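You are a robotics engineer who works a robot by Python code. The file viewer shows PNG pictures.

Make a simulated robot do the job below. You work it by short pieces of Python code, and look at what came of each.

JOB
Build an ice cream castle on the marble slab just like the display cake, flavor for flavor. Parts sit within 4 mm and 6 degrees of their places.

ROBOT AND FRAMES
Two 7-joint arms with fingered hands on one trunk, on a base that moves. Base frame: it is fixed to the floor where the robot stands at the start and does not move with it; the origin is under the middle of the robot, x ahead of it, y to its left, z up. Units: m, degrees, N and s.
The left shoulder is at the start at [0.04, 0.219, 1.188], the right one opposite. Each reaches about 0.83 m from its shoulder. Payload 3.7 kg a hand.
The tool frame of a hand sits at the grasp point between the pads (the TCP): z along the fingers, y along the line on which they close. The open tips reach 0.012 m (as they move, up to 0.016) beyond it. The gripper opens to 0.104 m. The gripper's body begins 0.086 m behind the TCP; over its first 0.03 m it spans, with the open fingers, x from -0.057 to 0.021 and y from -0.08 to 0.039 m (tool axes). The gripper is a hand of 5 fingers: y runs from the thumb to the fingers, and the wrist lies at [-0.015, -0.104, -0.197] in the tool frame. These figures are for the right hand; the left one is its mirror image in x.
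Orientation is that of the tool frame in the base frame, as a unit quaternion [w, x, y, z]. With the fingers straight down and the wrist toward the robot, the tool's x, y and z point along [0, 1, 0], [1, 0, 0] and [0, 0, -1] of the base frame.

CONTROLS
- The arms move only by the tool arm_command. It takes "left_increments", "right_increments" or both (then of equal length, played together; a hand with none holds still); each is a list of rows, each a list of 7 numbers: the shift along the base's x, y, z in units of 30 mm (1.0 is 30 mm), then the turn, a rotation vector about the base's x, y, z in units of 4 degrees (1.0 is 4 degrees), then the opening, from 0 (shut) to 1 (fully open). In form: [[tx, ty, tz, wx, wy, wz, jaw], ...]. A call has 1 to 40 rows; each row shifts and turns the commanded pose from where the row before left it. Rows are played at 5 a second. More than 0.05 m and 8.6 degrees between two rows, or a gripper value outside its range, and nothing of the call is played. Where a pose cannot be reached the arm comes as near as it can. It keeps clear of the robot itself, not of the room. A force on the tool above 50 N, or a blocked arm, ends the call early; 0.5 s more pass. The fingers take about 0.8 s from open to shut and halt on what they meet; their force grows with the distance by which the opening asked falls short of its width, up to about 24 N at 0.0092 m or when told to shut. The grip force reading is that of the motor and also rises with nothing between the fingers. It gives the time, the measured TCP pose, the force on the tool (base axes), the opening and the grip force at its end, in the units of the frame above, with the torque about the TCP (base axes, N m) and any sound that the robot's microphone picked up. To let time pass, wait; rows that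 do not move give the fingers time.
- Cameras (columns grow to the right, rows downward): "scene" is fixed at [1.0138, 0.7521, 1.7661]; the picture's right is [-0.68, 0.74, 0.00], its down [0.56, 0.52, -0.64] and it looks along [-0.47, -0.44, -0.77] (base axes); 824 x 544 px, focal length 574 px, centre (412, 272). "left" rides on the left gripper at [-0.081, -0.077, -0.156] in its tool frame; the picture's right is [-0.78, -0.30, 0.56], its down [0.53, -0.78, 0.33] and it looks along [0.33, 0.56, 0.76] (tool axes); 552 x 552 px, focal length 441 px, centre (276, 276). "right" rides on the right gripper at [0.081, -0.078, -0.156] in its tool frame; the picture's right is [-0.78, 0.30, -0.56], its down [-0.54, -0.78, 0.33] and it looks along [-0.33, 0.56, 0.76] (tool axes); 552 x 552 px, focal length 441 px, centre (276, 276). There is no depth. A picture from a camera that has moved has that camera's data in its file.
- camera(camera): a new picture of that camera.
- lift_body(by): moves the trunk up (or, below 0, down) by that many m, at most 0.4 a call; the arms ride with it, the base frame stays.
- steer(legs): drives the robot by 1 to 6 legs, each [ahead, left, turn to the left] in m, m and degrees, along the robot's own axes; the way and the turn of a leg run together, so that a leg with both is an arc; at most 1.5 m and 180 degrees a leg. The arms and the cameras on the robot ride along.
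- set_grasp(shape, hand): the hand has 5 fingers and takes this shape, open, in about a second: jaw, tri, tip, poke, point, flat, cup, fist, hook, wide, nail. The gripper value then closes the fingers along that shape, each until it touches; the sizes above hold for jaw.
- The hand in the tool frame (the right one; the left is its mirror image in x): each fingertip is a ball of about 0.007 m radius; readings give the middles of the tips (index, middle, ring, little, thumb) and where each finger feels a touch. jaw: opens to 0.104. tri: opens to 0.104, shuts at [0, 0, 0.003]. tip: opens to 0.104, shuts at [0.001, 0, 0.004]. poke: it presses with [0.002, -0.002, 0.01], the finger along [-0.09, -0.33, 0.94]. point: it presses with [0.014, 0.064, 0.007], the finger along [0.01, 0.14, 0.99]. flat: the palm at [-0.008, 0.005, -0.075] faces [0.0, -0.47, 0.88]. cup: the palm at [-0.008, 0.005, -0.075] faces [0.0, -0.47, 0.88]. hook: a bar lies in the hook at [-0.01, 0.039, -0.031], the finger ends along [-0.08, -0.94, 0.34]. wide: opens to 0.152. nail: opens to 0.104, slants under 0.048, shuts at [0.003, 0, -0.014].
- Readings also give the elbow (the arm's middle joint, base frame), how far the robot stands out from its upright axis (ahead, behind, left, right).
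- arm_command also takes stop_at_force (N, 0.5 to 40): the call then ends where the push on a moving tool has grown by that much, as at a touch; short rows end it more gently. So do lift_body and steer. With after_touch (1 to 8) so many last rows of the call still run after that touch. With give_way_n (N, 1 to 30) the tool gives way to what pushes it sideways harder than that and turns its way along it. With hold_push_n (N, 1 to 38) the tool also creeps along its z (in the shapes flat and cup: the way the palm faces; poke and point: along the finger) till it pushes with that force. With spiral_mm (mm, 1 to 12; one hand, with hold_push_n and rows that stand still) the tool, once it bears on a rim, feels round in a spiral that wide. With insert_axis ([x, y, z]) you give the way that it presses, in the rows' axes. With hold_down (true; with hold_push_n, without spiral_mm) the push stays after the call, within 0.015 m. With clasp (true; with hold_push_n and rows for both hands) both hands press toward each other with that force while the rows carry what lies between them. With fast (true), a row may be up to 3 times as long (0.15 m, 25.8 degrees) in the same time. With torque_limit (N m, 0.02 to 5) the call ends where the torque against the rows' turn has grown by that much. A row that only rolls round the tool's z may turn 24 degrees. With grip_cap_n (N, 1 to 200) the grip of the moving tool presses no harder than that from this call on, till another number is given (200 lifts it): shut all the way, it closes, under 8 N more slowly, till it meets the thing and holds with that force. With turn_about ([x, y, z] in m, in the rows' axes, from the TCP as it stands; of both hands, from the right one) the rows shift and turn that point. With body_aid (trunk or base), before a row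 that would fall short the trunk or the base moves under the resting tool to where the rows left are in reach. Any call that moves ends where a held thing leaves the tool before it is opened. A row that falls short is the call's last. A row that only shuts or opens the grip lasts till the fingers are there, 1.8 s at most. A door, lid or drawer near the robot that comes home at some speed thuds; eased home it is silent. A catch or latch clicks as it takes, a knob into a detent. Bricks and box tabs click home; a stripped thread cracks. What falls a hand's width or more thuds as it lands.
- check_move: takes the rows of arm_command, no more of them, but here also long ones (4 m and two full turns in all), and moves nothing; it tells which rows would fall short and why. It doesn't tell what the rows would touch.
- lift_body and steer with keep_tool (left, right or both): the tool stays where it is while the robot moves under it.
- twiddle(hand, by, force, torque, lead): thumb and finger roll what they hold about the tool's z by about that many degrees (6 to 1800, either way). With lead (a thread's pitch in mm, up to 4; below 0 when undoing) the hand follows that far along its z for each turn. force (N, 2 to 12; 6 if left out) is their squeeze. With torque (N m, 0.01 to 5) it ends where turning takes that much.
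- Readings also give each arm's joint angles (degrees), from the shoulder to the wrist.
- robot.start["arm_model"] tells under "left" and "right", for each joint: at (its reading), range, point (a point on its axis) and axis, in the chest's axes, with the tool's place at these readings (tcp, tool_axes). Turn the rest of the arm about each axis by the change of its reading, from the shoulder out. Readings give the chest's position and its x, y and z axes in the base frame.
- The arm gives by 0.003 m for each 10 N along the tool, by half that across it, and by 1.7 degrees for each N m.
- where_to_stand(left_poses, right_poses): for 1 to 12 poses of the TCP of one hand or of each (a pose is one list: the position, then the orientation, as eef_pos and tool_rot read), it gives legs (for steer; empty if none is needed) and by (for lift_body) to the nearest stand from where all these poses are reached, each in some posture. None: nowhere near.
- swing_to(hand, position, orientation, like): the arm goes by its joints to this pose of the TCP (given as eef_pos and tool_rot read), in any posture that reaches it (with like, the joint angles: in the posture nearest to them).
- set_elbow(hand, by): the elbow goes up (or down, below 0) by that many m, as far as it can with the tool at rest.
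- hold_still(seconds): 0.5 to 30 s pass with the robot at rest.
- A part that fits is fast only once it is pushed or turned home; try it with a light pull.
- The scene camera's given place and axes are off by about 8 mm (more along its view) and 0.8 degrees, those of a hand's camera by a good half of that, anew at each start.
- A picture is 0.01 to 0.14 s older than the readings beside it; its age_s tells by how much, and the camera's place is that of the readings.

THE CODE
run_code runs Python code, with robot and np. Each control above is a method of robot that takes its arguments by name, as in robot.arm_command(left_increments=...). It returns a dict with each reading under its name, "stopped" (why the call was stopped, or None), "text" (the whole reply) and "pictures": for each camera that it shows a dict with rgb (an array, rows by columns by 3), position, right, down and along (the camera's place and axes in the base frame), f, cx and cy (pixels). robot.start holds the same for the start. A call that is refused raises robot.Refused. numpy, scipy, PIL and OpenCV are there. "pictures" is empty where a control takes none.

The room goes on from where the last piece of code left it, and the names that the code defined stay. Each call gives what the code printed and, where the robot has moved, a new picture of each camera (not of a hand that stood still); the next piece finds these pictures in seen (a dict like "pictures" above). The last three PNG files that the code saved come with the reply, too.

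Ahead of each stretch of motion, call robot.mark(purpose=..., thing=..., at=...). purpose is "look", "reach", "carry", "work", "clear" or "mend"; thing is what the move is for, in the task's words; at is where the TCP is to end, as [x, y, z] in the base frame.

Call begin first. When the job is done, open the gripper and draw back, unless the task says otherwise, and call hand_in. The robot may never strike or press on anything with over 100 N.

Request:
begin()

```text
The code runs in /workdir/runs/start0.
time_s: 0.0
left_eef_pos: [0.3436, 0.5079, 1.153]
left_tool_rot: [0.0, 0.707, 0.707, 0.0]
left_force: [-0.1, 0.9, -0.6]
left_moment: [0.02, 0.0, -0.03]
left_opening: 0.1035
left_finger_force: 0.1
left_shape: jaw
left_fingertips: [[-0.0059, 0.0578, 0.003], [0.0111, 0.0584, 0.0046], [0.0288, 0.0602, -0.0004], [0.0433, 0.0565, -0.0196], [0.0, -0.0586, 0.0018]]
left_joint angles: [55.4, 112.6, -36.0, 107.0, 106.9, -69.3, 3.3]
left_elbow: [-0.0424, 0.5164, 1.2649]
right_eef_pos: [0.4233, 0.0463, 1.242]
right_tool_rot: [0.0, 0.707, 0.707, 0.0]
right_force: [0.1, -0.1, -0.1]
right_moment: [0.03, 0.01, 0.01]
right_opening: 0.1036
right_finger_force: 0.1
right_shape: jaw
right_fingertips: [[0.0056, 0.0578, 0.0032], [-0.0116, 0.0596, 0.0036], [-0.0282, 0.0592, -0.0002], [-0.0429, 0.0566, -0.0186], [0.0008, -0.0593, 0.0023]]
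right_joint angles: [129.4, 10.8, -86.6, 92.9, -87.4, 93.6, -97.8]
right_elbow: [0.2821, -0.2589, 1.3883]
trunk travel left (down, up): [-0.425, 0.046]
robot x, y, heading: [0.002, 0.0005, -0.1]
stands out: [0.5, 0.327, 0.588, 0.311]
chest position: [0.0019, 0.0034, 1.1877]
chest axes: [[1.0, 0.0, -0.0009], [0.0, 1.0, -0.0023], [0.0009, 0.0023, 1.0]]
at 0 s; pictures: scene, right, left
```

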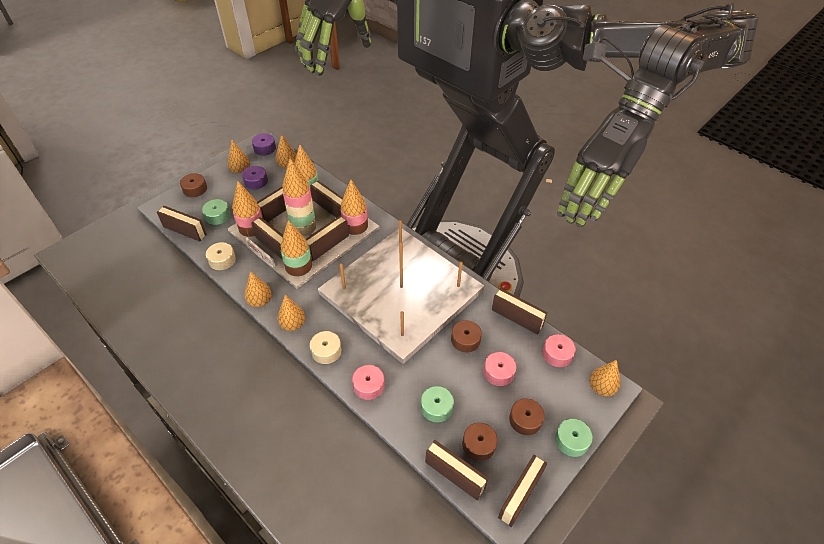

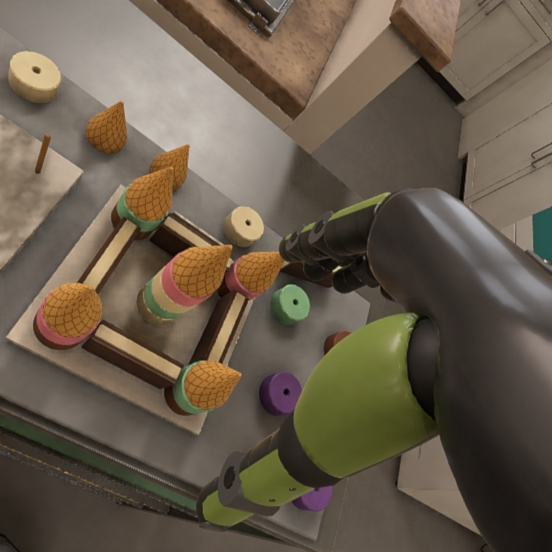

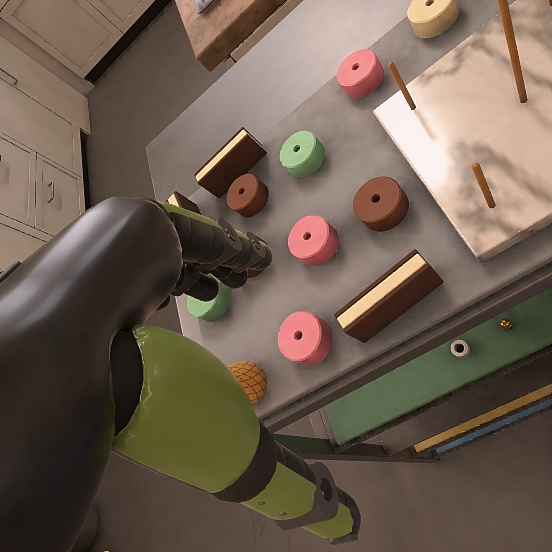

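```python
from PIL import Image
import cv2, json, os
S=robot.start
print(S.keys())
for k,v in S['pictures'].items():
    print(k,{a:(b if a!='rgb' else b.shape) for a,b in v.items()})
print(json.dumps(S['arm_model'],default=lambda o:np.asarray(o).tolist()))
P0=S['pictures']
def crop(p,box,sc,name,grid=None):
    im=p['rgb'] if isinstance(p,dict) else p
    x0,y0,x1,y1=box
    c=cv2.resize(np.ascontiguousarray(im[y0:y1,x0:x1]).astype(np.uint8),None,fx=sc,fy=sc,interpolation=cv2.INTER_CUBIC)
    if grid:
        for x in range((x0//grid+1)*grid,x1,grid):
            X=int((x-x0+0.5)*sc); cv2.line(c,(X,0),(X,8),(255,255,0),1); cv2.putText(c,str(x),(X-12,20),0,0.4,(255,255,0),1)
        for y in range((y0//grid+1)*grid,y1,grid):
            Y=int((y-y0+0.5)*sc); cv2.line(c,(0,Y),(8,Y),(255,255,0),1); cv2.putText(c,str(y),(10,Y+4),0,0.4,(255,255,0),1)
    Image.fromarray(c).save(name); return c
crop(P0['scene'],(130,120,400,340),5,'a.png',20)
crop(P0['scene'],(300,200,660,544),4,'b.png',20)
crop(P0['right'],(0,40,360,480),3,'c.png',20)
print(os.getcwd())
```

```text
dict_keys(['stopped', 'text', 'time_s', 'left_eef_pos', 'left_tool_rot', 'left_force', 'left_moment', 'left_opening', 'left_finger_force', 'left_shape', 'left_fingertips', 'left_joint angles', 'left_elbow', 'right_eef_pos', 'right_tool_rot', 'right_force', 'right_moment', 'right_opening', 'right_finger_force', 'right_shape', 'right_fingertips', 'right_joint angles', 'right_elbow', 'trunk travel left (down, up)', 'robot x, y, heading', 'stands out', 'chest position', 'chest axes', 'pictures', 'arm_model'])
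scene {'position': array([1.0138, 0.7521, 1.7661]), 'right': array([-0.6756,  0.7372,  0.    ]), 'down': array([ 0.564 ,  0.5169, -0.6439]), 'along': array([-0.4747, -0.4351, -0.7651]), 'f': 574.0, 'cx': 412.0, 'cy': 272.0, 'age_s': 0.054, 'rgb': (544, 824, 3)}
right {'position': array([0.3464, 0.127 , 1.4003]), 'right': array([ 0.298 , -0.7755,  0.5565]), 'down': array([-0.7758, -0.5365, -0.3321]), 'along': array([ 0.5561, -0.3328, -0.7615]), 'f': 441.0, 'cx': 276.0, 'cy': 276.0, 'age_s': 0.015, 'rgb': (552, 552, 3)}
left {'position': array([0.2651, 0.4273, 1.3089]), 'right': array([-0.2973, -0.7753, -0.5572]), 'down': array([-0.776 ,  0.5362, -0.3321]), 'along': array([ 0.5563,  0.3337, -0.7611]), 'f': 441.0, 'cx': 276.0, 'cy': 276.0, 'age_s': 0.045, 'rgb': (552, 552, 3)}
{"left": {"at": [55.4, 112.61, -35.95, 106.98, 106.91, -69.26, 3.25], "range": [[-66.0, 170.0], [-23.0, 147.0], [-147.0, 147.0], [2.0, 144.0], [-164.0, 164.0], [-115.0, 115.0], [-172.0, 172.0]], "point": [[0.0389, 0.1479, 0.001], [0.0389, 0.2164, 0.0011], [0.0088, 0.3042, 0.0221], [-0.0434, 0.5136, 0.0782], [0.0456, 0.5274, 0.1107], [0.2365, 0.5166, 0.1664], [0.2696, 0.5168, 0.1225]], "axis": [[0.0, -1.0, -0.0023], [0.5671, -0.0019, 0.8237], [0.3167, -0.9226, -0.2202], [0.2825, 0.3133, -0.9066], [-0.9585, 0.0543, -0.2799], [-0.0453, -0.9982, -0.0383], [-0.6027, -0.0033, 0.7979]], "slides": [false, false, false, false, false, false, false], "tcp": [0.3411, 0.5024, -0.0308], "tool_axes": [[0.0001, 1.0, 0.0041], [1.0, -0.0001, 0.0012], [0.0012, 0.0041, -1.0]]}, "right": {"at": [129.4, 10.85, -86.6, 92.9, -87.4, 93.63, -97.76], "range": [[-66.0, 170.0], [-23.0, 147.0], [-147.0, 147.0], [2.0, 144.0], [-164.0, 164.0], [-115.0, 115.0], [-172.0, 172.0]], "point": [[0.0389, -0.1534, 0.0003], [0.0389, -0.2219,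 0.0001], [0.1111, -0.2399, 0.0595], [0.2816, -0.2624, 0.2013], [0.3033, -0.1726, 0.2266], [0.3171, 0.0242, 0.2536], [0.3502, 0.0244, 0.2097]], "axis": [[0.0, -1.0, -0.0023], [0.6354, 0.0018, -0.7722], [0.7584, -0.1896, 0.6236], [-0.6429, -0.0599, 0.7636], [0.0689, 0.9884, 0.1356], [-0.7912, 0.1369, -0.5961], [0.6021, 0.0036, -0.7984]], "slides": [false, false, false, false, false, false, false], "tcp": [0.4216, 0.04, 0.0565], "tool_axes": [[-0.0006, 1.0, 0.004], [1.0, 0.0006, 0.0004], [0.0004, 0.004, -1.0]]}}
/workdir/runs/start0
at 0 s; pictures: a.png, b.png, c.png
```

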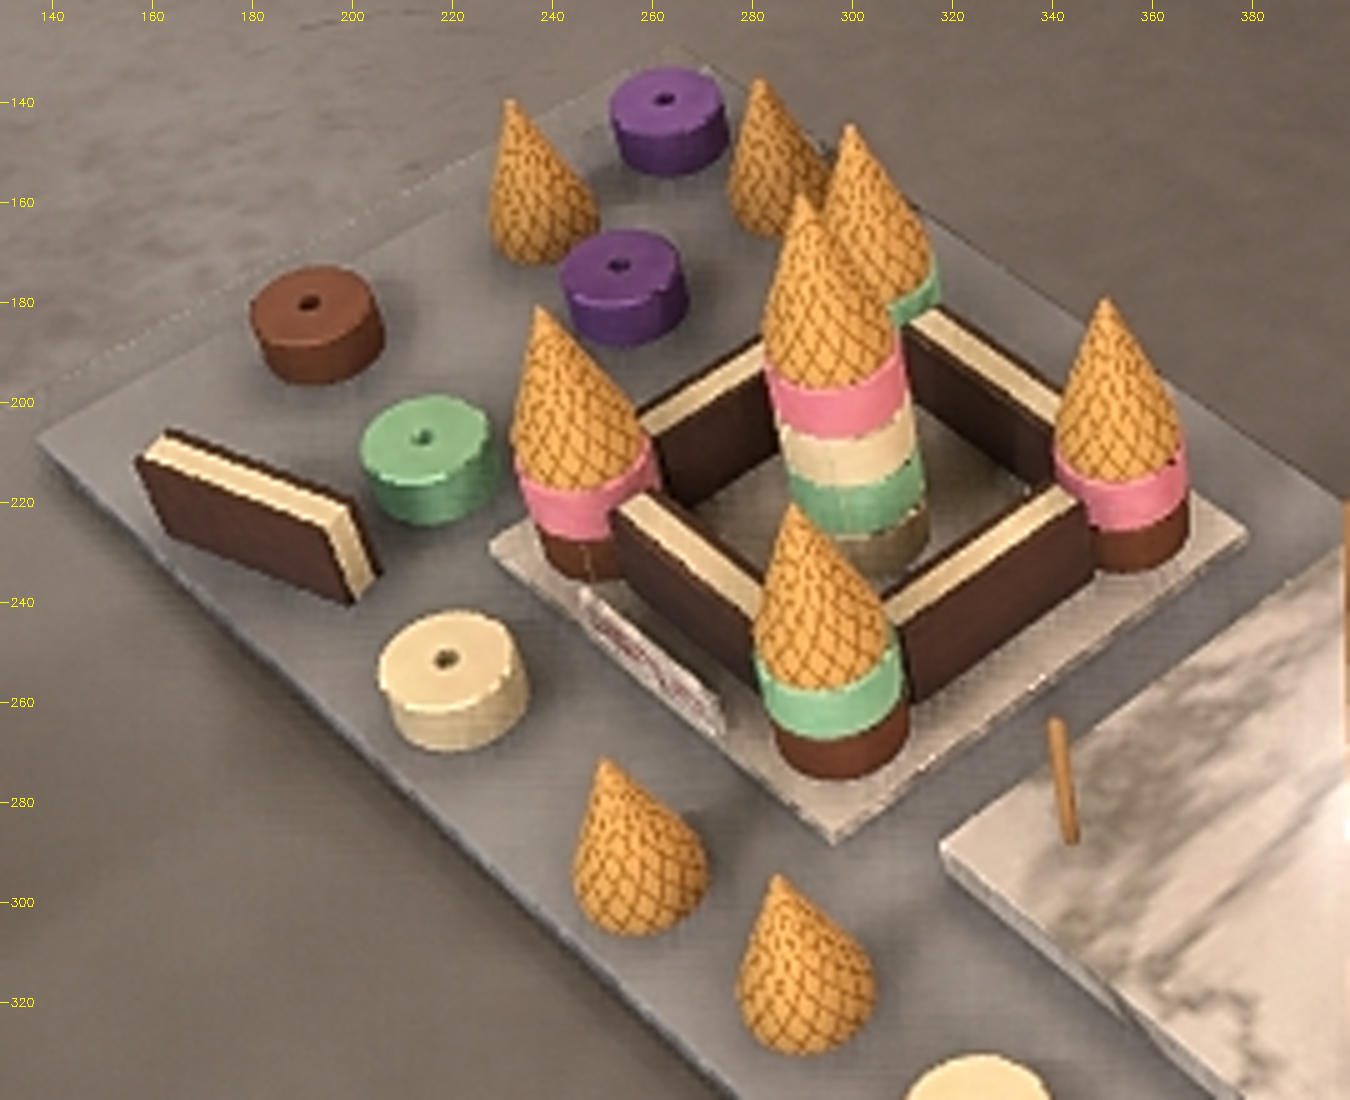

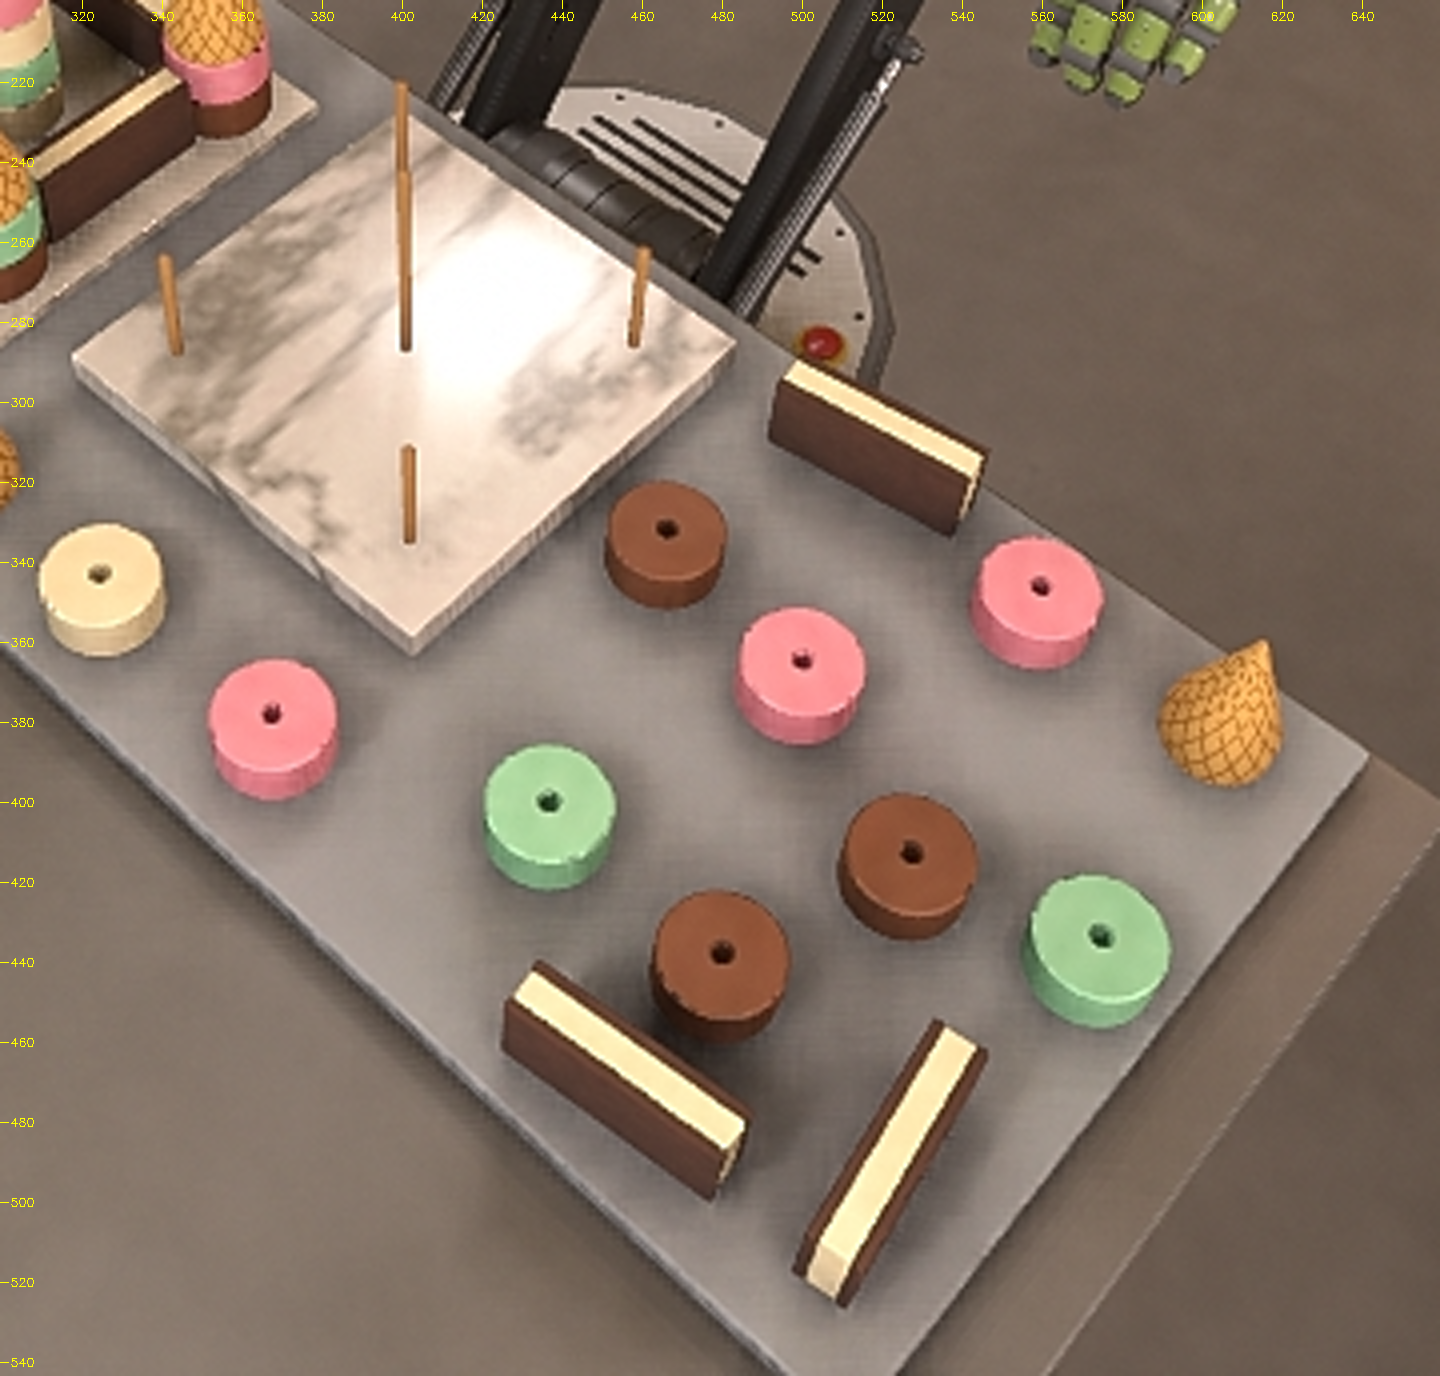

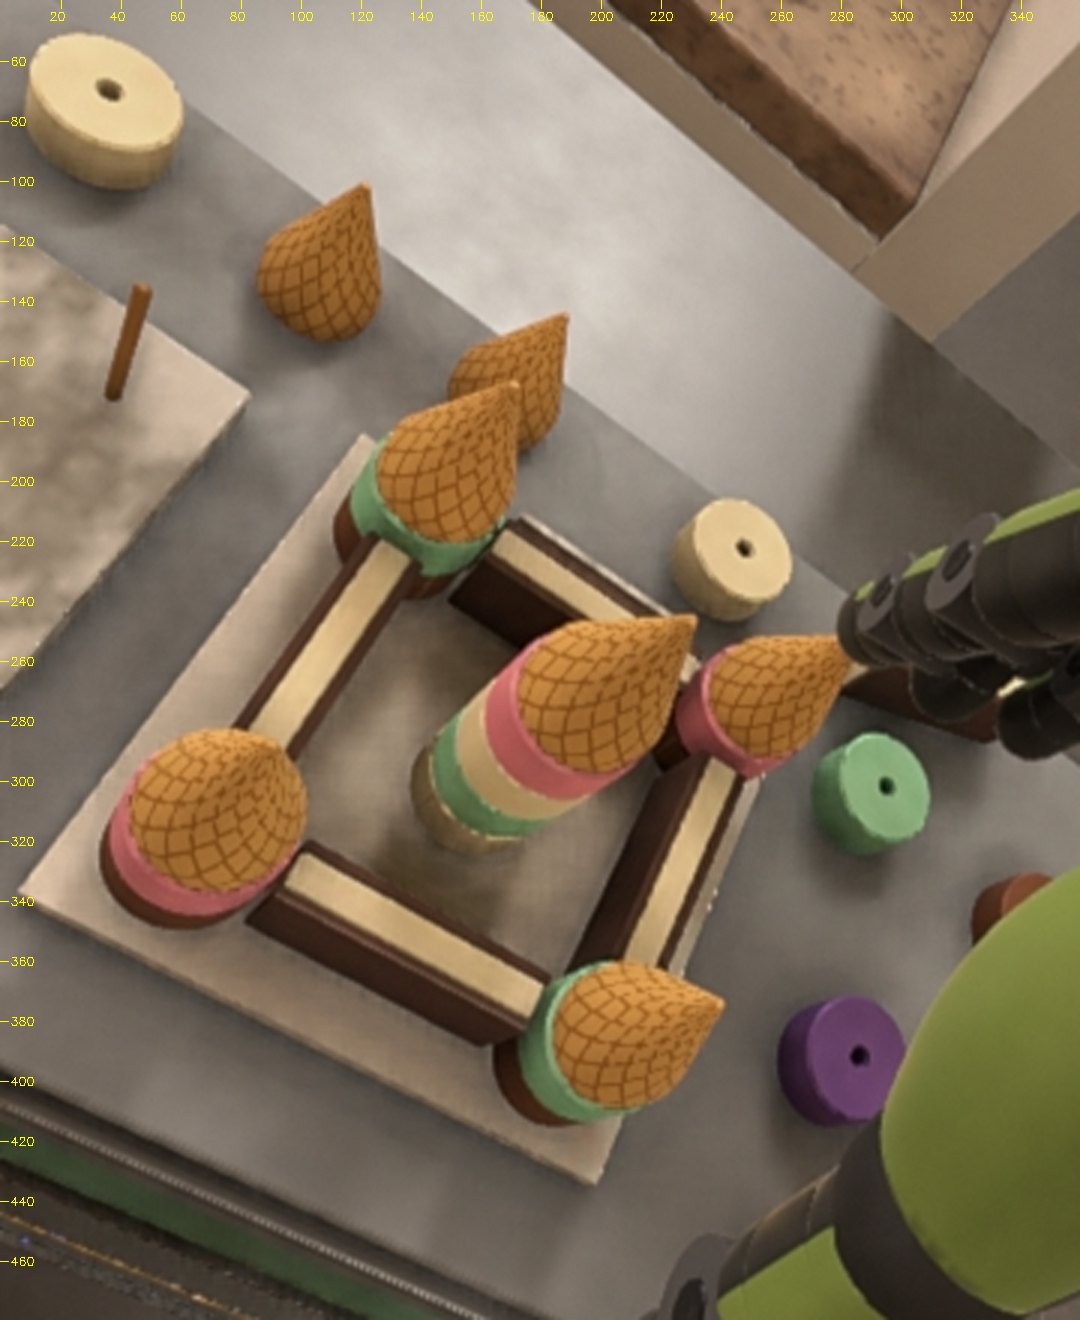

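```python
crop(P0['scene'],(265,150,335,290),9,'a.png',10)
crop(P0['right'],(120,220,260,350),8,'b.png',10)
crop(P0['left'],(150,0,552,420),3,'c.png',20)
```

```text
at 0 s; pictures: a.png, b.png, c.png
```

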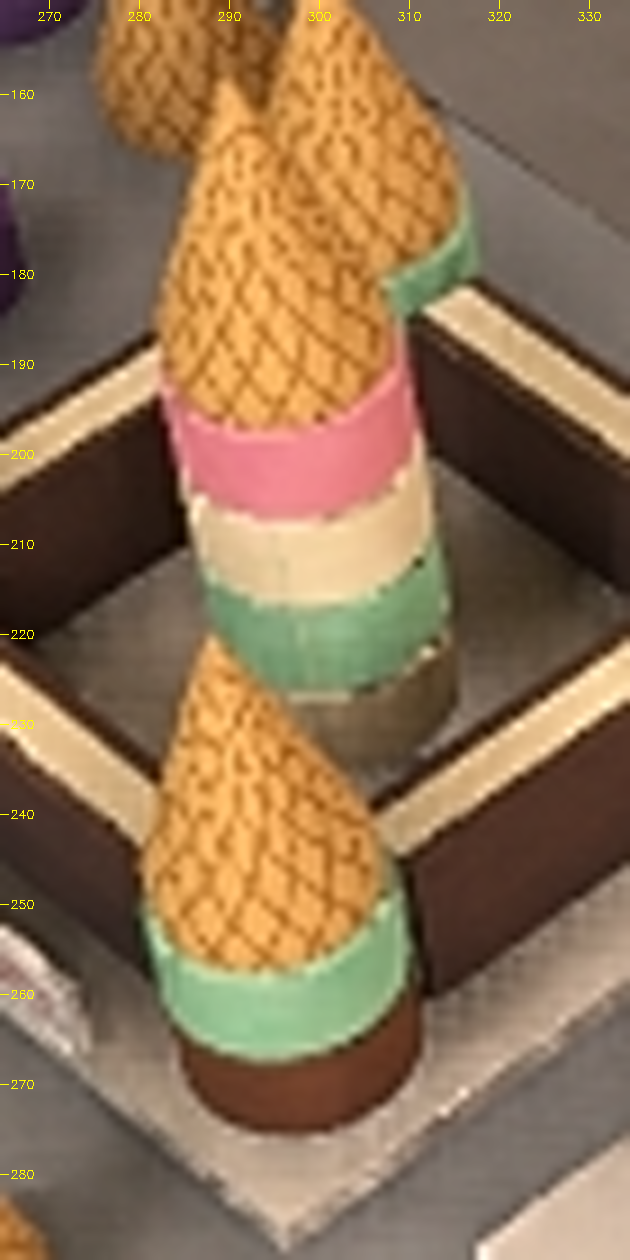

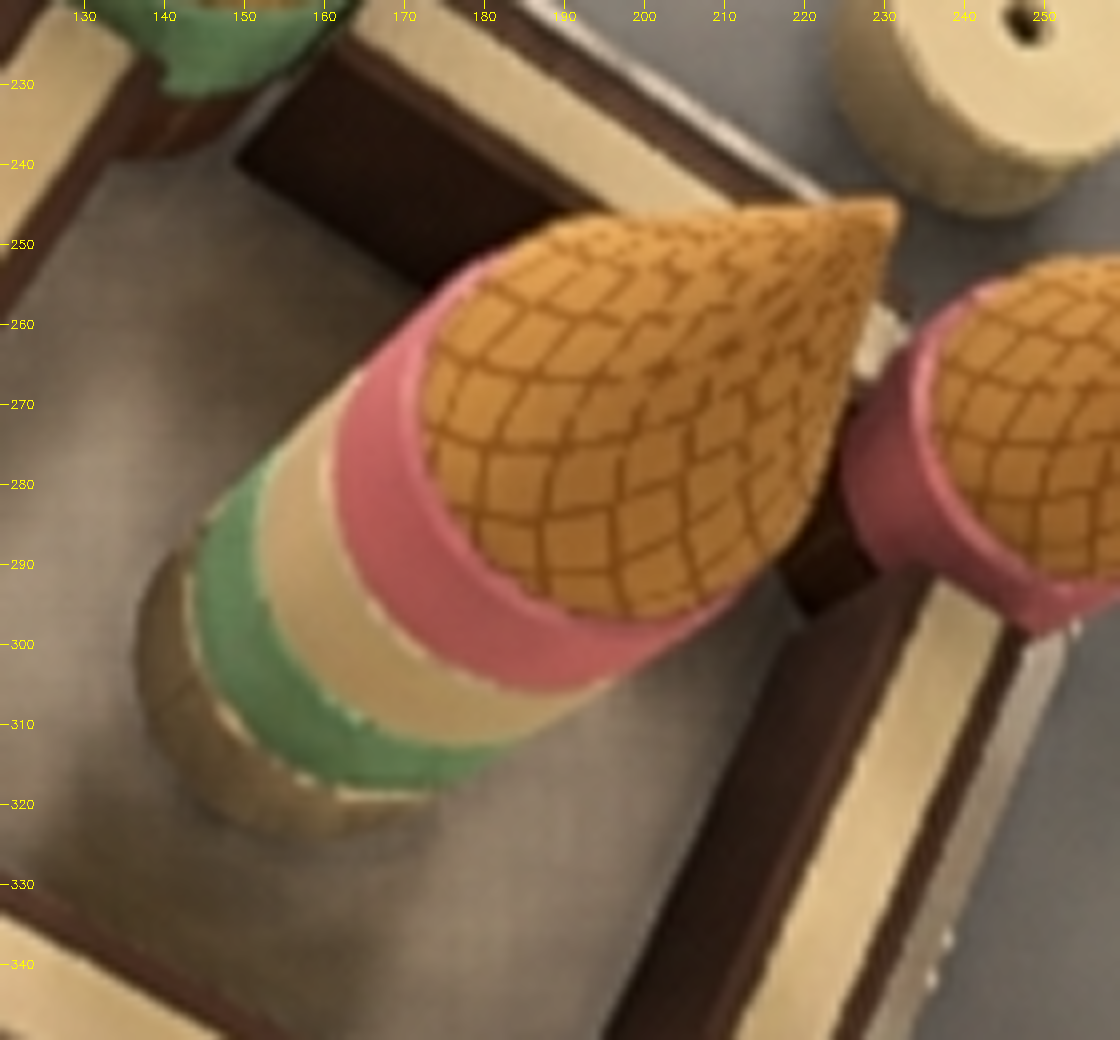

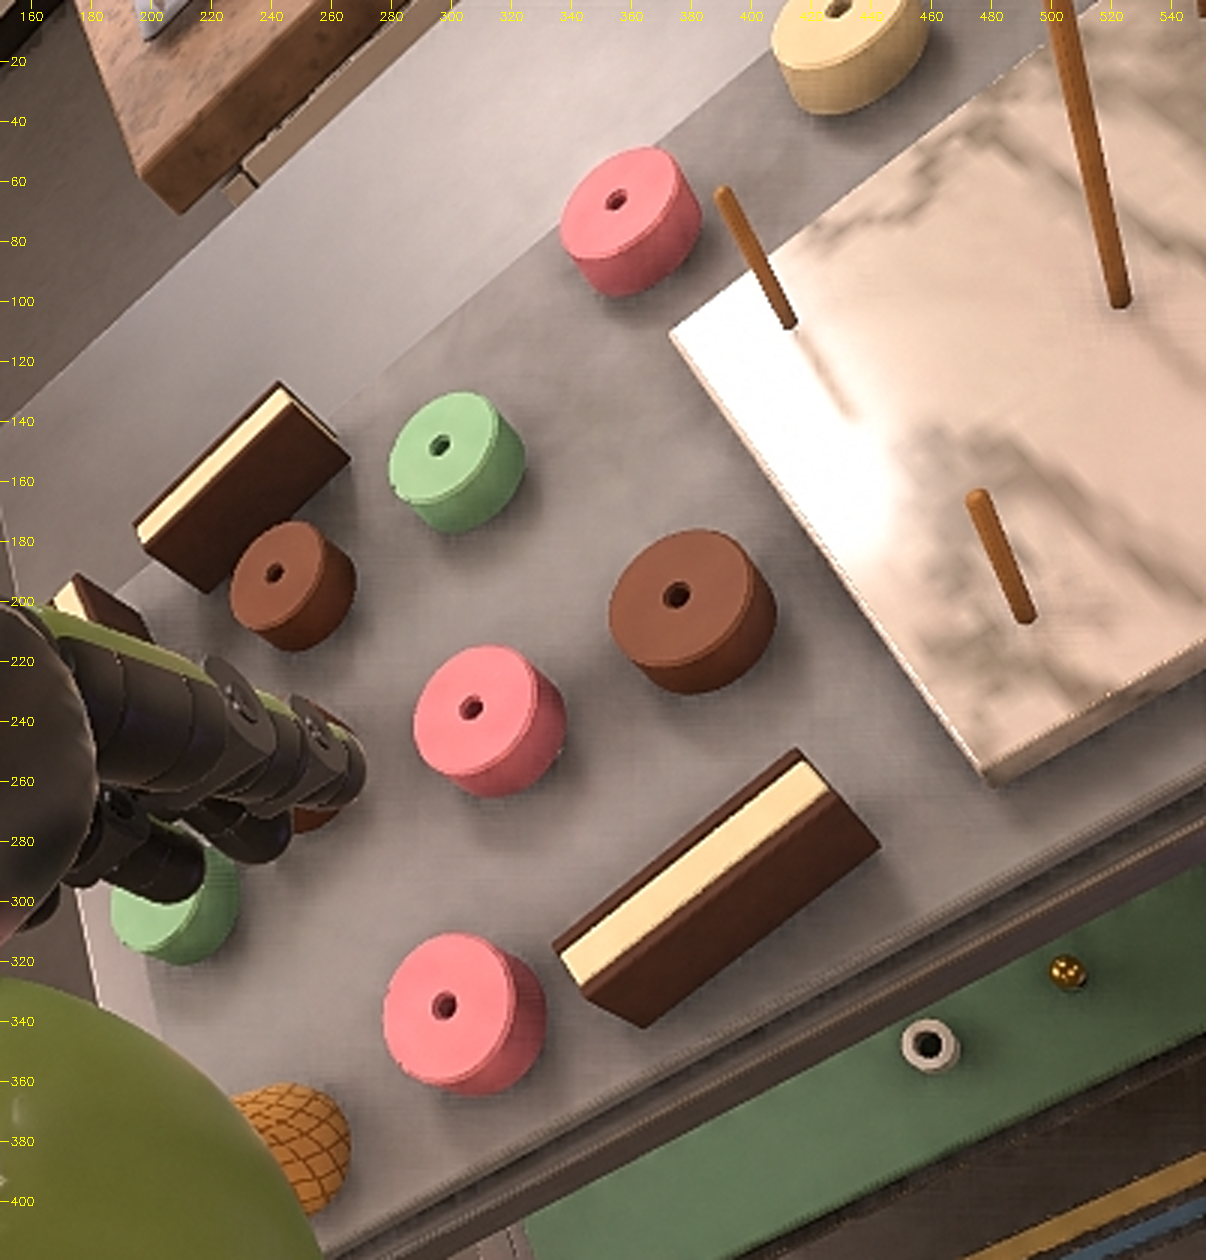

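```python
import time
from scipy.spatial.transform import Rotation as Rot
from scipy.optimize import least_squares
def camR(p):
    M=np.array([p['right'],p['down'],p['along']],float).T
    u,s,vt=np.linalg.svd(M); return u@vt
def ray(p,uv):
    d=camR(p)@np.array([(uv[0]-p['cx'])/p['f'],(uv[1]-p['cy'])/p['f'],1.0]); return np.array(p['position'],float),d/np.linalg.norm(d)
def proj(p,X):
    Y=(np.atleast_2d(X)-np.array(p['position']))@camR(p)
    r=np.c_[p['cx']+p['f']*Y[:,0]/Y[:,2],p['cy']+p['f']*Y[:,1]/Y[:,2]]
    return r[0] if np.ndim(X)==1 else r
def onz(p,uv,z):
    o,d=ray(p,uv); return o+d*(z-o[2])/d[2]
def tri(obs):
    A=np.zeros((3,3));b=np.zeros(3)
    for p,uv in obs:
        o,d=ray(p,uv);M=np.eye(3)-np.outer(d,d);A+=M;b+=M@o
    X=np.linalg.solve(A,b); return X,[np.round(proj(p,X)-uv,1) for p,uv in obs]
sc,rt,lf=P0['scene'],P0['right'],P0['left']
def cb(x,y): return (300+x/4,200+y/4)
def ca(x,y): return (130+x/5,120+y/5)
def cl(x,y): return (150+x/3,y/3)
def cr(x,y): return (x/3,40+y/3)
np.set_printoptions(precision=4,suppress=True,linewidth=160)
T={'pinkFar':[(sc,cb(272,713)),(lf,cl(616,199))],
'mint1':[(sc,cb(549,801)),(lf,cl(440,445))],
'choc1':[(sc,cb(667,528)),(lf,cl(677,595))],
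'pink2':[(sc,cb(802,660)),(lf,cl(471,708))],
'pink3':[(sc,cb(1040,586)),(lf,cl(444,1005))],
'choc2':[(sc,cb(722,953)),(lf,cl(274,573))],
'van1':[(sc,cb(99,573)),(lf,cl(838,9)),(rt,cr(109,90))],
'slabFL':[(sc,cb(412,638)),(lf,cl(670,331))],
'slabNL':[(sc,cb(735,343)),(lf,cl(985,770))],
'slabFR':[(sc,cb(72,357)),(rt,cr(250,395))],
'pegFLtop':[(sc,cb(408,449)),(lf,cl(723,192))],
'pegFLbot':[(sc,cb(409,540)),(lf,cl(790,324))],
'pegNLtop':[(sc,cb(644,251)),(lf,cl(976,496))],
'pegNLbot':[(sc,cb(634,343)),(lf,cl(1026,618))],
'pegCbot':[(sc,cb(405,348)),(lf,cl(1121,303))],
'pegFRtop':[(sc,cb(164,257)),(rt,cr(142,289))],
'pegFRbot':[(sc,cb(177,351)),(rt,cr(113,396))],
'van2':[(sc,ca(447,659)),(rt,cr(744,548))],
'mint3':[(sc,ca(423,437)),(rt,cr(886,786))],
'purple':[(sc,ca(619,265)),(rt,cr(859,1055))],
'coneA':[(sc,ca(779,877)),(rt,cr(366,184))],
'coneB':[(sc,ca(605,760)),(rt,cr(566,315))],
'dFL':[(sc,ca(793,503)),(rt,cr(515,383))],
'dC':[(sc,ca(805,195)),(rt,cr(693,618))],
'dNR':[(sc,ca(851,126)),(rt,cr(722,1003))],
'dboardNL':[(sc,ca(1247,530)),(rt,cr(20,890))],
'dboardFL':[(sc,ca(835,835)),(rt,cr(363,435))],
}
for k,o in T.items(): print(k,*tri(o))
```

```text
pinkFar [0.718  0.3908 0.9462] [array([2.7, 2. ]), array([ 2.5, -4.5])]
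mint1 [0.6709 0.4976 0.9454] [array([2.8, 1.4]), array([ 2.3, -3.6])]
choc1 [0.5403 0.451  0.9472] [array([2.5, 1.1]), array([ 2.8, -4. ])]
pink2 [0.5523 0.532  0.946 ] [array([2.6, 0.8]), array([ 2.4, -3.3])]
pink3 [0.4564 0.5833 0.9472] [array([2.1, 0.3]), array([ 2.1, -2.8])]
choc2 [0.6737 0.5858 0.9445] [array([2.8, 1. ]), array([ 2. , -2.9])]
van1 [0.721  0.2929 0.9487] [array([3.5, 2.5]), array([ 1.3, -6.6]), array([1.5, 2.2])]
slabFL [0.6503 0.4039 0.9374] [array([2.4, 1.5]), array([ 2.4, -3.9])]
slabNL [0.4345 0.4062 0.9387] [array([2.2, 1. ]), array([ 3.5, -4.4])]
slabFR [0.6488 0.1898 0.9449] [array([1.9, 0.5]), array([ 3.4, -0.1])]
pegFLtop [0.6157 0.3707 1.0043] [array([2.5, 1.9]), array([ 3.2, -5.5])]
pegFLbot [0.616  0.3708 0.9384] [array([2.6, 1.8]), array([ 3.1, -4.8])]
pegNLtop [0.4682 0.3736 1.0057] [array([2.2, 1.4]), array([ 4. , -5.3])]
pegNLbot [0.4676 0.3733 0.9404] [array([2.3, 1.4]), array([ 3.9, -4.9])]
pegCbot [0.5412 0.2981 0.9392] [array([2.3, 2. ]), array([ 4.6, -6. ])]
pegFRtop [0.6147 0.2232 1.0119] [array([1.7, 0.3]), array([3.6, 0. ])]
pegFRbot [0.615  0.223  0.9467] [array([1.6, 0.3]), array([ 3.1, -0.1])]
van2 [ 0.7207 -0.0057  0.9566] [array([2.4, 1.4]), array([ 3.7, -0.3])]
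mint3 [ 0.6566 -0.1116  0.9581] [array([2.4, 1.6]), array([ 4.1, -0.4])]
purple [ 0.5386 -0.1369  0.9608] [array([2. , 1.4]), array([ 4.1, -0.4])]
coneA [0.7187 0.1977 0.9995] [array([2.1, 0.7]), array([ 3.4, -0. ])]
coneB [0.7269 0.1137 0.9997] [array([2.1, 1. ]), array([ 3.4, -0.2])]
dFL [0.6333 0.1169 1.0595] [array([1.9, 0.8]), array([ 3.7, -0.2])]
dC [0.5588 0.0456 1.1113] [array([1.4, 0.8]), array([ 3.4, -0.3])]
dNR [ 0.4859 -0.0255  1.0634] [array([1.4, 0.9]), array([ 3.6, -0.5])]
dboardNL [0.4549 0.1528 0.9394] [array([0.8, 0.1]), array([ 2. , -0.4])]
dboardFL [0.6681 0.1511 0.9363] [array([1.6, 0.5]), array([ 2.7, -0.2])]
at 0 s; pictures: none, as the robot has not moved
```

```python
lib = r'''
import numpy as np, cv2
from scipy.spatial.transform import Rotation as Rot
from scipy.optimize import least_squares
from scipy.ndimage import map_coordinates, gaussian_filter
from PIL import Image
def camR(p):
    M=np.array([p['right'],p['down'],p['along']],float).T
    u,s,vt=np.linalg.svd(M); return u@vt
class Cam:
    def __init__(s,R,t,f,cx,cy): s.R,s.t,s.f,s.cx,s.cy=R,t,f,cx,cy
    def proj(s,X):
        Y=(np.atleast_2d(X)-s.t)@s.R
        r=np.c_[s.cx+s.f*Y[:,0]/Y[:,2],s.cy+s.f*Y[:,1]/Y[:,2]]
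        return r[0] if np.ndim(X)==1 else r
    def ray(s,uv):
        d=s.R@np.array([(uv[0]-s.cx)/s.f,(uv[1]-s.cy)/s.f,1.0]); return d/np.linalg.norm(d)
    def onz(s,uv,z):
        d=s.ray(uv); return s.t+d*(z-s.t[2])/d[2]
def mkcam(p,c,e=None):
    R=p.get('_R')
    if R is None: R=p['_R']=camR(p)
    t=np.array(p['position'],float)
    R2=R@Rot.from_rotvec(c[3:6]).as_matrix(); t2=t+R@c[:3]
    if e is not None:
        t2=t2+e[:3]; R2=Rot.from_rotvec(e[3:6]).as_matrix()@R2
    return Cam(R2,t2,p['f'],p['cx'],p['cy'])
def prep(p):
    if '_g' not in p:
        im=np.asarray(p['rgb'],float)
        p['_g']=np.stack([gaussian_filter(im[...,i],0.6) for i in range(3)],-1)
    return p['_g']
def samp(g,uv):
    return np.stack([map_coordinates(g[...,i],[uv[...,1]-0.5,uv[...,0]-0.5],order=1,mode='nearest') for i in range(3)],-1)
def edges(p,uv,n,w=3.0,thr=6.0):
    g=prep(p); s=np.arange(-w-0.5,w+0.51,0.25)
    V=samp(g,uv[:,None,:]+s[None,:,None]*n[:,None,:])
    G=np.linalg.norm(V[:,4:]-V[:,:-4],axis=-1); ss=s[2:-2]
    Gw=G*np.exp(-0.5*(ss/(w*0.9))**2)
    pk=np.zeros_like(G,bool); pk[:,1:-1]=(G[:,1:-1]>=G[:,:-2])&(G[:,1:-1]>=G[:,2:])
    k=np.argmax(Gw*pk,1); i=np.arange(len(k)); ok=pk[i,k]&(G[i,k]>thr)
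    d=np.zeros(len(k))
    for j in i:
        a=max(0,k[j]-3);b=min(len(ss),k[j]+4); ww=np.clip(G[j,a:b]-0.6*G[j,k[j]],0,None)+1e-9; d[j]=(ww*ss[a:b]).sum()/ww.sum()
    H,W=g.shape[:2]; ok&=(uv[:,0]>3)&(uv[:,0]<W-3)&(uv[:,1]>3)&(uv[:,1]<H-3)
    return uv+d[:,None]*n,ok
def circ(c,r,a): 
    P=np.c_[c[0]+r*np.cos(a),c[1]+r*np.sin(a),np.full(len(a),c[2])]; return P,np.c_[-np.sin(a),np.cos(a),0*a]
def line(A,B,n,m=0.08):
    s=np.linspace(m,1-m,n)[:,None]; A=np.asarray(A,float);B=np.asarray(B,float)
    return A+(B-A)*s,np.tile((B-A)/np.linalg.norm(B-A),(n,1))
def cat(L): return np.vstack([l[0] for l in L]),np.vstack([l[1] for l in L])
def m_disc(cam,x,y,z0,R,H,rh,top=True):
    v=cam.t[:2]-[x,y]; a0=np.arctan2(v[1],v[0]); d=np.linalg.norm(v); b=np.arccos(min(0.95,R/d))
    L=[]
    if top:
        L.append(circ((x,y,z0+H),R-0.0004,a0+np.linspace(b+0.1,2*np.pi-b-0.1,18)))
        L.append(circ((x,y,z0+H),rh,a0+np.linspace(0,2*np.pi,12,endpoint=False)))
    L.append(circ((x,y,z0+0.0004),R-0.0002,a0+np.linspace(-b+0.1,b-0.1,14)))
    for s in(-1,1):
        q=np.array([x+R*np.cos(a0+s*b),y+R*np.sin(a0+s*b)]); L.append(line((*q,z0),(*q,z0+H),3,0.2))
    return cat(L)
def m_peg(cam,x,y,z0,H,r,lo=0.0):
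    v=cam.t[:2]-[x,y]; a0=np.arctan2(v[1],v[0]); b=np.arccos(r/np.linalg.norm(v)); L=[]
    for s in(-1,1):
        q=np.array([x+r*np.cos(a0+s*b),y+r*np.sin(a0+s*b)]); L.append(line((*q,z0+lo),(*q,z0+H-0.002),10,0.06))
    L.append(circ((x,y,z0+H),r*0.7,a0+np.pi+np.linspace(-0.6,0.6,5)))
    if lo==0: L.append(circ((x,y,z0),r,a0+np.linspace(-0.6,0.6,5)))
    return cat(L)
def boxc(x,y,yaw,L,W):
    c,s=np.cos(yaw),np.sin(yaw); return np.array([[x+c*a*L/2-s*b*W/2,y+s*a*L/2+c*b*W/2] for a,b in[(1,1),(-1,1),(-1,-1),(1,-1)]])
def m_box(cam,x,y,yaw,z0,L,W,H,n=10,vis=None):
    C=boxc(x,y,yaw,L,W); out=[]
    if vis is None:
        vis=[]
        for i in range(4):
            A,B=C[i],C[(i+1)%4]; nn=np.array([B[1]-A[1],A[0]-B[0]]); vis.append(nn@(cam.t[:2]-A)>0)
    for i in range(4):
        A,B=C[i],C[(i+1)%4]; k=n if i%2==0 or W>0.05 else 4
        out.append(line((*A,z0),(*B,z0),k) if vis[i] else line((*A,z0+H),(*B,z0+H),k))
        if vis[i]!=vis[i-1]: out.append(line((*A,z0),(*A,z0+H),4,0.2))
    return cat(out)
def normals(cam,P,T):
    uv=cam.proj(P); t=cam.proj(P+1e-4*T)-uv; t/=np.linalg.norm(t,axis=1)[:,None]+1e-12
    return uv,np.c_[t[:,1],-t[:,0]]
def draw(p,pts,box,sc,name,cols=None):
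    x0,y0,x1,y1=box; im=np.asarray(p['rgb']).astype(np.uint8)
    c=cv2.resize(np.ascontiguousarray(im[y0:y1,x0:x1]),None,fx=sc,fy=sc,interpolation=cv2.INTER_CUBIC)
    for j,uv in enumerate(pts):
        col=(cols[j] if cols else (0,255,255))
        for u in np.atleast_2d(uv):
            if np.all(np.abs(u)<5000): cv2.circle(c,(int(round((u[0]-x0)*sc-0.5)),int(round((u[1]-y0)*sc-0.5))),1,col,-1)
    if name: Image.fromarray(c).save(name)
    return c
'''
open('vlib.py','w').write(lib); exec(lib)
# point BA with planar constraints
names=list(T.keys())
grp={'disc':['pinkFar','mint1','choc1','pink2','pink3','choc2','van1','van2','mint3','purple'],'slab':['slabFL','slabNL','slabFR','pegFLbot','pegNLbot','pegCbot','pegFRbot'],'pt':['pegFLtop','pegNLtop','pegFRtop'],'cone':['coneA','coneB'],'d':['dFL','dNR']}
X0=np.array([tri(T[k])[0] for k in names])
cn={id(sc):0,id(lf):1,id(rt):2}
def res(x):
    C=x[:18].reshape(3,6); X=x[18:].reshape(-1,3); r=[]
    cams=[mkcam(p,C[i]) for i,p in enumerate([sc,lf,rt])]
    for k,P in zip(names,X):
        for p,uv in T[k]: r+=list((cams[cn[id(p)]].proj(P)-uv)/0.5)
    for g in grp.values():
        z=np.array([X[names.index(k),2] for k in g]); r+=list((z-z.mean())/0.0007)
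    r+=list(C[0,:3]/0.007)+list(C[0,3:]/0.010)
    for i in(1,2): r+=list(C[i,:3]/0.0035)+list(C[i,3:]/0.006)
    return np.array(r)
o=least_squares(res,np.r_[np.zeros(18),X0.ravel()],loss='soft_l1')
C=o.x[:18].reshape(3,6); X=o.x[18:].reshape(-1,3)
print(C,o.cost)
cov=np.linalg.inv(o.jac.T@o.jac); sd=np.sqrt(np.diag(cov)); print(sd[:18].reshape(3,6))
for k,P,s in zip(names,X,sd[18:].reshape(-1,3)): print(k,P,s)
CAL={'scene':C[0].copy(),'left':C[1].copy(),'right':C[2].copy()}
r=robot.camera(camera='right'); print(r['text']); print({a:b for a,b in r['pictures']['right'].items() if a!='rgb'})
```

```text
[[ 0.0011  0.0016 -0.0016 -0.0079  0.0019 -0.0099]
 [ 0.0001 -0.0017 -0.0011  0.0007 -0.0014 -0.0017]
 [-0.0016  0.0007  0.0003 -0.0029  0.004   0.0009]] 6.353537410546728
[[0.0046 0.005  0.0064 0.004  0.0041 0.0038]
 [0.0028 0.0033 0.0028 0.0037 0.0045 0.004 ]
 [0.0031 0.0031 0.0028 0.0053 0.0041 0.0036]]
pinkFar [0.7225 0.3948 0.9429] [0.0039 0.0032 0.0049]
mint1 [0.6751 0.5022 0.9428] [0.0037 0.0033 0.0049]
choc1 [0.5442 0.4547 0.9429] [0.0032 0.003  0.0048]
pink2 [0.556  0.5364 0.9427] [0.0033 0.0033 0.0048]
pink3 [0.4593 0.5879 0.9429] [0.0032 0.0035 0.0048]
choc2 [0.6776 0.5909 0.9426] [0.0038 0.0036 0.0049]
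van1 [0.7255 0.2948 0.9428] [0.0039 0.0033 0.0049]
slabFL [0.6547 0.4074 0.934 ] [0.0036 0.0031 0.0049]
slabNL [0.4373 0.409  0.9337] [0.003  0.0029 0.0049]
slabFR [0.6523 0.1919 0.9336] [0.0036 0.0035 0.0049]
pegFLtop [0.6199 0.374  1.0011] [0.0034 0.003  0.0043]
pegFLbot [0.6204 0.3742 0.9342] [0.0034 0.0031 0.0049]
pegNLtop [0.4717 0.3758 1.0011] [0.003  0.0029 0.0044]
pegNLbot [0.4712 0.3759 0.9343] [0.003  0.0029 0.0049]
pegCbot [0.5453 0.3006 0.9342] [0.0032 0.0031 0.0049]
pegFRtop [0.6182 0.226  1.0013] [0.0033 0.0032 0.0043]
pegFRbot [0.6186 0.2256 0.9343] [0.0034 0.0033 0.0049]
van2 [ 0.726  -0.0072  0.9428] [0.0042 0.0047 0.0049]
mint3 [ 0.6611 -0.1158  0.9427] [0.004  0.0054 0.0049]
purple [ 0.5413 -0.1435  0.9428] [0.0036 0.0056 0.0049]
coneA [0.7234 0.1998 0.9888] [0.0039 0.0035 0.0045]
coneB [0.7319 0.1145 0.9886] [0.004  0.0038 0.0045]
dFL [0.6375 0.1179 1.0487] [0.0035 0.0036 0.004 ]
dC [0.5626 0.0445 1.1001] [0.0032 0.0038 0.0037]
dNR [ 0.4881 -0.0294  1.0488] [0.0031 0.0043 0.0041]
dboardNL [0.4561 0.1535 0.9249] [0.003  0.0034 0.0052]
dboardFL [0.6725 0.1522 0.9237] [0.0038 0.0037 0.005 ]
taken
{'position': array([0.3464, 0.127 , 1.4003]), 'right': array([ 0.298 , -0.7755,  0.5565]), 'down': array([-0.7758, -0.5365, -0.3321]), 'along': array([ 0.5561, -0.3328, -0.7615]), 'f': 441.0, 'cx': 276.0, 'cy': 276.0, 'age_s': 0.015}
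at 0 s; pictures: none, as the robot has not moved
```

```python
lib2 = r'''
def cone_prof(q):
    return np.array([0,0.15,0.3,0.5,0.75,1.0])*q['cH'],np.array([q['cr0'],q['cr1'],q['cr2'],q['cr3'],q['cr4'],q['cr5']])
def m_cone(cam,x,y,z0,q,base=True):
    hs,rs=cone_prof(q); v=cam.t[:2]-[x,y]; a0=np.arctan2(v[1],v[0]); d=np.linalg.norm(v); P=[];Tn=[]
    for i in range(len(hs)-1):
        k=(rs[i+1]-rs[i])/(hs[i+1]-hs[i])
        for f in (0.15,0.5,0.85):
            h=hs[i]+f*(hs[i+1]-hs[i]); r=rs[i]+f*(rs[i+1]-rs[i])
            cb=(r+k*(cam.t[2]-z0-h))/d; b=np.arccos(np.clip(cb,-0.98,0.98))
            for s in(-1,1):
                a=a0+s*b; P.append([x+r*np.cos(a),y+r*np.sin(a),z0+h]); t=np.array([k*np.cos(a),k*np.sin(a),1]); Tn.append(t/np.linalg.norm(t))
    L=[(np.array(P),np.array(Tn)),circ((x,y,z0+hs[-1]),rs[-1],a0+np.pi+np.linspace(-0.7,0.7,4))]
    if base: L.append(circ((x,y,z0),rs[0],a0+np.linspace(-1.4,1.4,14)))
    return cat(L)
PEGS={'FL':(1,1),'NL':(-1,1),'NR':(-1,-1),'FR':(1,-1),'C':(0,0)}
def rot2(a): return np.array([[np.cos(a),-np.sin(a)],[np.sin(a),np.cos(a)]])
def pegxy(q,k,pre='s'): return np.array([q[pre+'x'],q[pre+'y']])+rot2(q[pre+'yaw'])@np.array(PEGS[k])*q[pre+'a']
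def model(cam,o,q,opt=None):
    t,n=o.split(':')[:2]; ex=o.split(':')[2:]
    if t=='disc': return m_disc(cam,q[n+'.x'],q[n+'.y'],q['zt'],q['R'],q['H'],q['rh'])
    if t=='cone': return m_cone(cam,q[n+'.x'],q[n+'.y'],q['zt'],q)
    if t=='wall': return m_box(cam,q[n+'.x'],q[n+'.y'],q[n+'.yaw'],q['zt'],q['wL'],q['wW'],q['wH'])
    if t=='peg': return m_peg(cam,*pegxy(q,n),q['zs'],q['pHC'] if n=='C' else q['pH'],q['pr'],lo=(int(ex[0])*q['H'] if ex else 0))
    if t=='slab':
        C=boxc(q['sx'],q['sy'],q['syaw'],q['sL'],q['sL']); return cat([line((*C[i],q['zs']),(*C[(i+1)%4],q['zs']),12) for i in range(4)])
    if t=='dcone':
        return m_cone(cam,*pegxy(q,n,'d'),q['zd']+q['H']*(4 if n=='C' else 2),q)
    if t=='ddisc':
        return m_disc(cam,*pegxy(q,n,'d'),q['zd']+q['H']*int(ex[0]),q['R'],q['H'],q['rh'],top=False)
    if t=='pdisc':
        return m_disc(cam,q[n+ex[0]+'.x'],q[n+ex[0]+'.y'],q['zs']+q['H']*int(ex[0]),q['R'],q['H'],q['rh'],top=False)
    if t=='dwall':
        C=boxc(q[n+'.x'],q[n+'.y'],q[n+'.yaw'],q['wL'],q['wW']); z=q['zd']
        if 'wc' in q:
            D=boxc(q[n+'.x'],q[n+'.y'],q[n+'.yaw'],q['wL'],q['wc'])
            return cat([line((*D[0],z+q['wH']),(*D[1],z+q['wH']),12),line((*D[2],z+q['wH']),(*D[3],z+q['wH']),12),m_box(cam,q[n+'.x'],q[n+'.y'],q[n+'.yaw'],z,q['wL'],q['wW'],q['wH'])])
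    if t=='wtop':
        D=boxc(q[n+'.x'],q[n+'.y'],q[n+'.yaw'],q['wL'],q['wc']); z=q['zt']+q['wH']
        return cat([line((*D[0],z),(*D[1],z),12),line((*D[2],z),(*D[3],z),12)])
def vcam(v,q):
    n=v['cam']; c=np.array([q[n+str(i)] for i in range(6)])
    e=np.array([q.get(v['id']+'_e'+str(i),0.0) for i in range(6)])
    return mkcam(v['p'],c,e)
def measure(v,q,w):
    cam=vcam(v,q); v['m']={}
    for o in v['objs']:
        uv,n=normals(cam,*model(cam,o,q)); e,ok=edges(v['p'],uv,n,w)
        if v.get('mask') is not None:
            H,W=v['mask'].shape; ok&=~v['mask'][np.clip(uv[:,1].astype(int),0,H-1),np.clip(uv[:,0].astype(int),0,W-1)]
        v['m'][o]=(e,n,ok)
def vres(v,q):
    cam=vcam(v,q); r=[]
    for o,(e,n,ok) in v['m'].items():
        P,_=model(cam,o,q)
        if len(P)!=len(e): r.append(np.zeros(ok.sum())); continue
        r.append(((cam.proj(P)-e)*n).sum(1)[ok])
    return np.concatenate(r) if r else np.zeros(0)
def fit(views,q,free,prior,ws=(4,2.5,1.5),sig=0.5,verbose=True):
    q=dict(q)
    for w in ws:
        for v in views: measure(v,q,w)
        def f(x):
            qq=dict(q); qq.update(zip(free,x))
            r=np.concatenate([vres(v,qq) for v in views])/sig
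            c=max(0.8,w*0.5); r=np.sign(r)*c*np.sqrt(np.log1p((r/c)**2))
            return np.r_[r,[(qq[k]-prior[k][0])/prior[k][1] for k in free if k in prior]]
        x0=np.array([q[k] for k in free])
        o=least_squares(f,x0,x_scale=1e-3,max_nfev=12,method='trf'); q.update(zip(free,o.x))
    r=np.concatenate([vres(v,q) for v in views])
    sd=dict(zip(free,np.sqrt(np.abs(np.diag(np.linalg.pinv(o.jac.T@o.jac))))))
    if verbose: print('n',len(r),'med abs px',round(float(np.median(np.abs(r))),3))
    return q,sd
def show(v,q,box,sc,name,objs=None):
    cam=vcam(v,q); return draw(v['p'],[cam.proj(model(cam,o,q)[0]) for o in (objs or v['objs'])],box,sc,name)
'''
open('vlib2.py','w').write(lib2); exec(lib2)
q={}
for n in CAL:
    for i in range(6): q[n+str(i)]=CAL[n][i]
csc=mkcam(sc,CAL['scene']); clf=mkcam(lf,CAL['left']); crt=mkcam(rt,CAL['right'])
q.update(zt=0.917,H=0.026,R=0.0245,rh=0.0042,zs=0.934,pH=0.067,pHC=0.119,pr=0.003,sx=0.545,sy=0.3005,syaw=-0.01,sa=0.0745,sL=0.216,wL=0.097,wW=0.021,wH=0.045,wc=0.012,
 cH=0.072,cr0=0.023,cr1=0.022,cr2=0.019,cr3=0.0145,cr4=0.008,cr5=0.002,zd=0.925,dx=0.5627,dy=0.0443,dyaw=-0.01,da=0.0745)
dpx={'pinkA':cb(272,713),'mintA':cb(549,801),'chocA':cb(667,528),'pinkB':cb(802,660),'pinkC':cb(1040,586),'chocB':cb(722,953),'chocC':cb(911,852),'mintB':cb(1101,936),'vanA':cb(99,573),'vanB':ca(447,659),'mintC':ca(423,437),'chocD':ca(310,303),'purA':ca(619,265),'purB':ca(665,99)}
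for k,uv in dpx.items(): q[k+'.x'],q[k+'.y']=csc.onz(uv,0.9428)[:2]
cpx={'coneA':ca(779,877),'coneB':ca(605,760),'coneC':ca(511,101),'coneD':ca(761,80),'coneE':cb(1264,643)}
for k,uv in cpx.items(): q[k+'.x'],q[k+'.y']=csc.onz(uv,0.9888)[:2]
wpx={'wallA':(cb(793,371),cb(977,464)),'wallB':(cb(523,982),cb(737,1134)),'wallC':(cb(962,1037),cb(830,1252)),'wallD':(ca(152,446),ca(336,512))}
for k,(a,b) in wpx.items():
    A=csc.onz(a,0.962);B=csc.onz(b,0.962); q[k+'.x'],q[k+'.y']=(A+B)[:2]/2; q[k+'.yaw']=np.arctan2(*(B-A)[1::-1]); print(k,np.linalg.norm(B-A))
Vs=dict(id='s0',cam='scene',p=sc,objs=['disc:'+k for k in dpx]+['cone:'+k for k in cpx]+['wall:'+k for k in wpx]+['wtop:'+k for k in wpx]+['peg:FL','peg:NL','peg:FR','peg:C','slab:s'])
Vl=dict(id='l0',cam='left',p=lf,objs=['disc:'+k for k in ['pinkA','mintA','chocA','pinkB','pinkC','chocB','vanA']]+['wall:wallA','wall:wallB','wtop:wallA','wtop:wallB','peg:FL','peg:NL','peg:C','slab:s'])
Vr=dict(id='r0',cam='right',p=rt,objs=['disc:'+k for k in ['vanA','vanB','mintC','purA']]+['cone:coneA','peg:FR','slab:s'])
show(Vs,q,(130,120,660,544),3,'a.png'); show(Vl,q,(150,0,552,420),3,'b.png')
```

```text
wallA 0.08933857552450868
wallB 0.09171388392695545
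wallC 0.0927392284420169
wallD 0.08933297103883146
at 0 s; pictures: a.png, b.png
```

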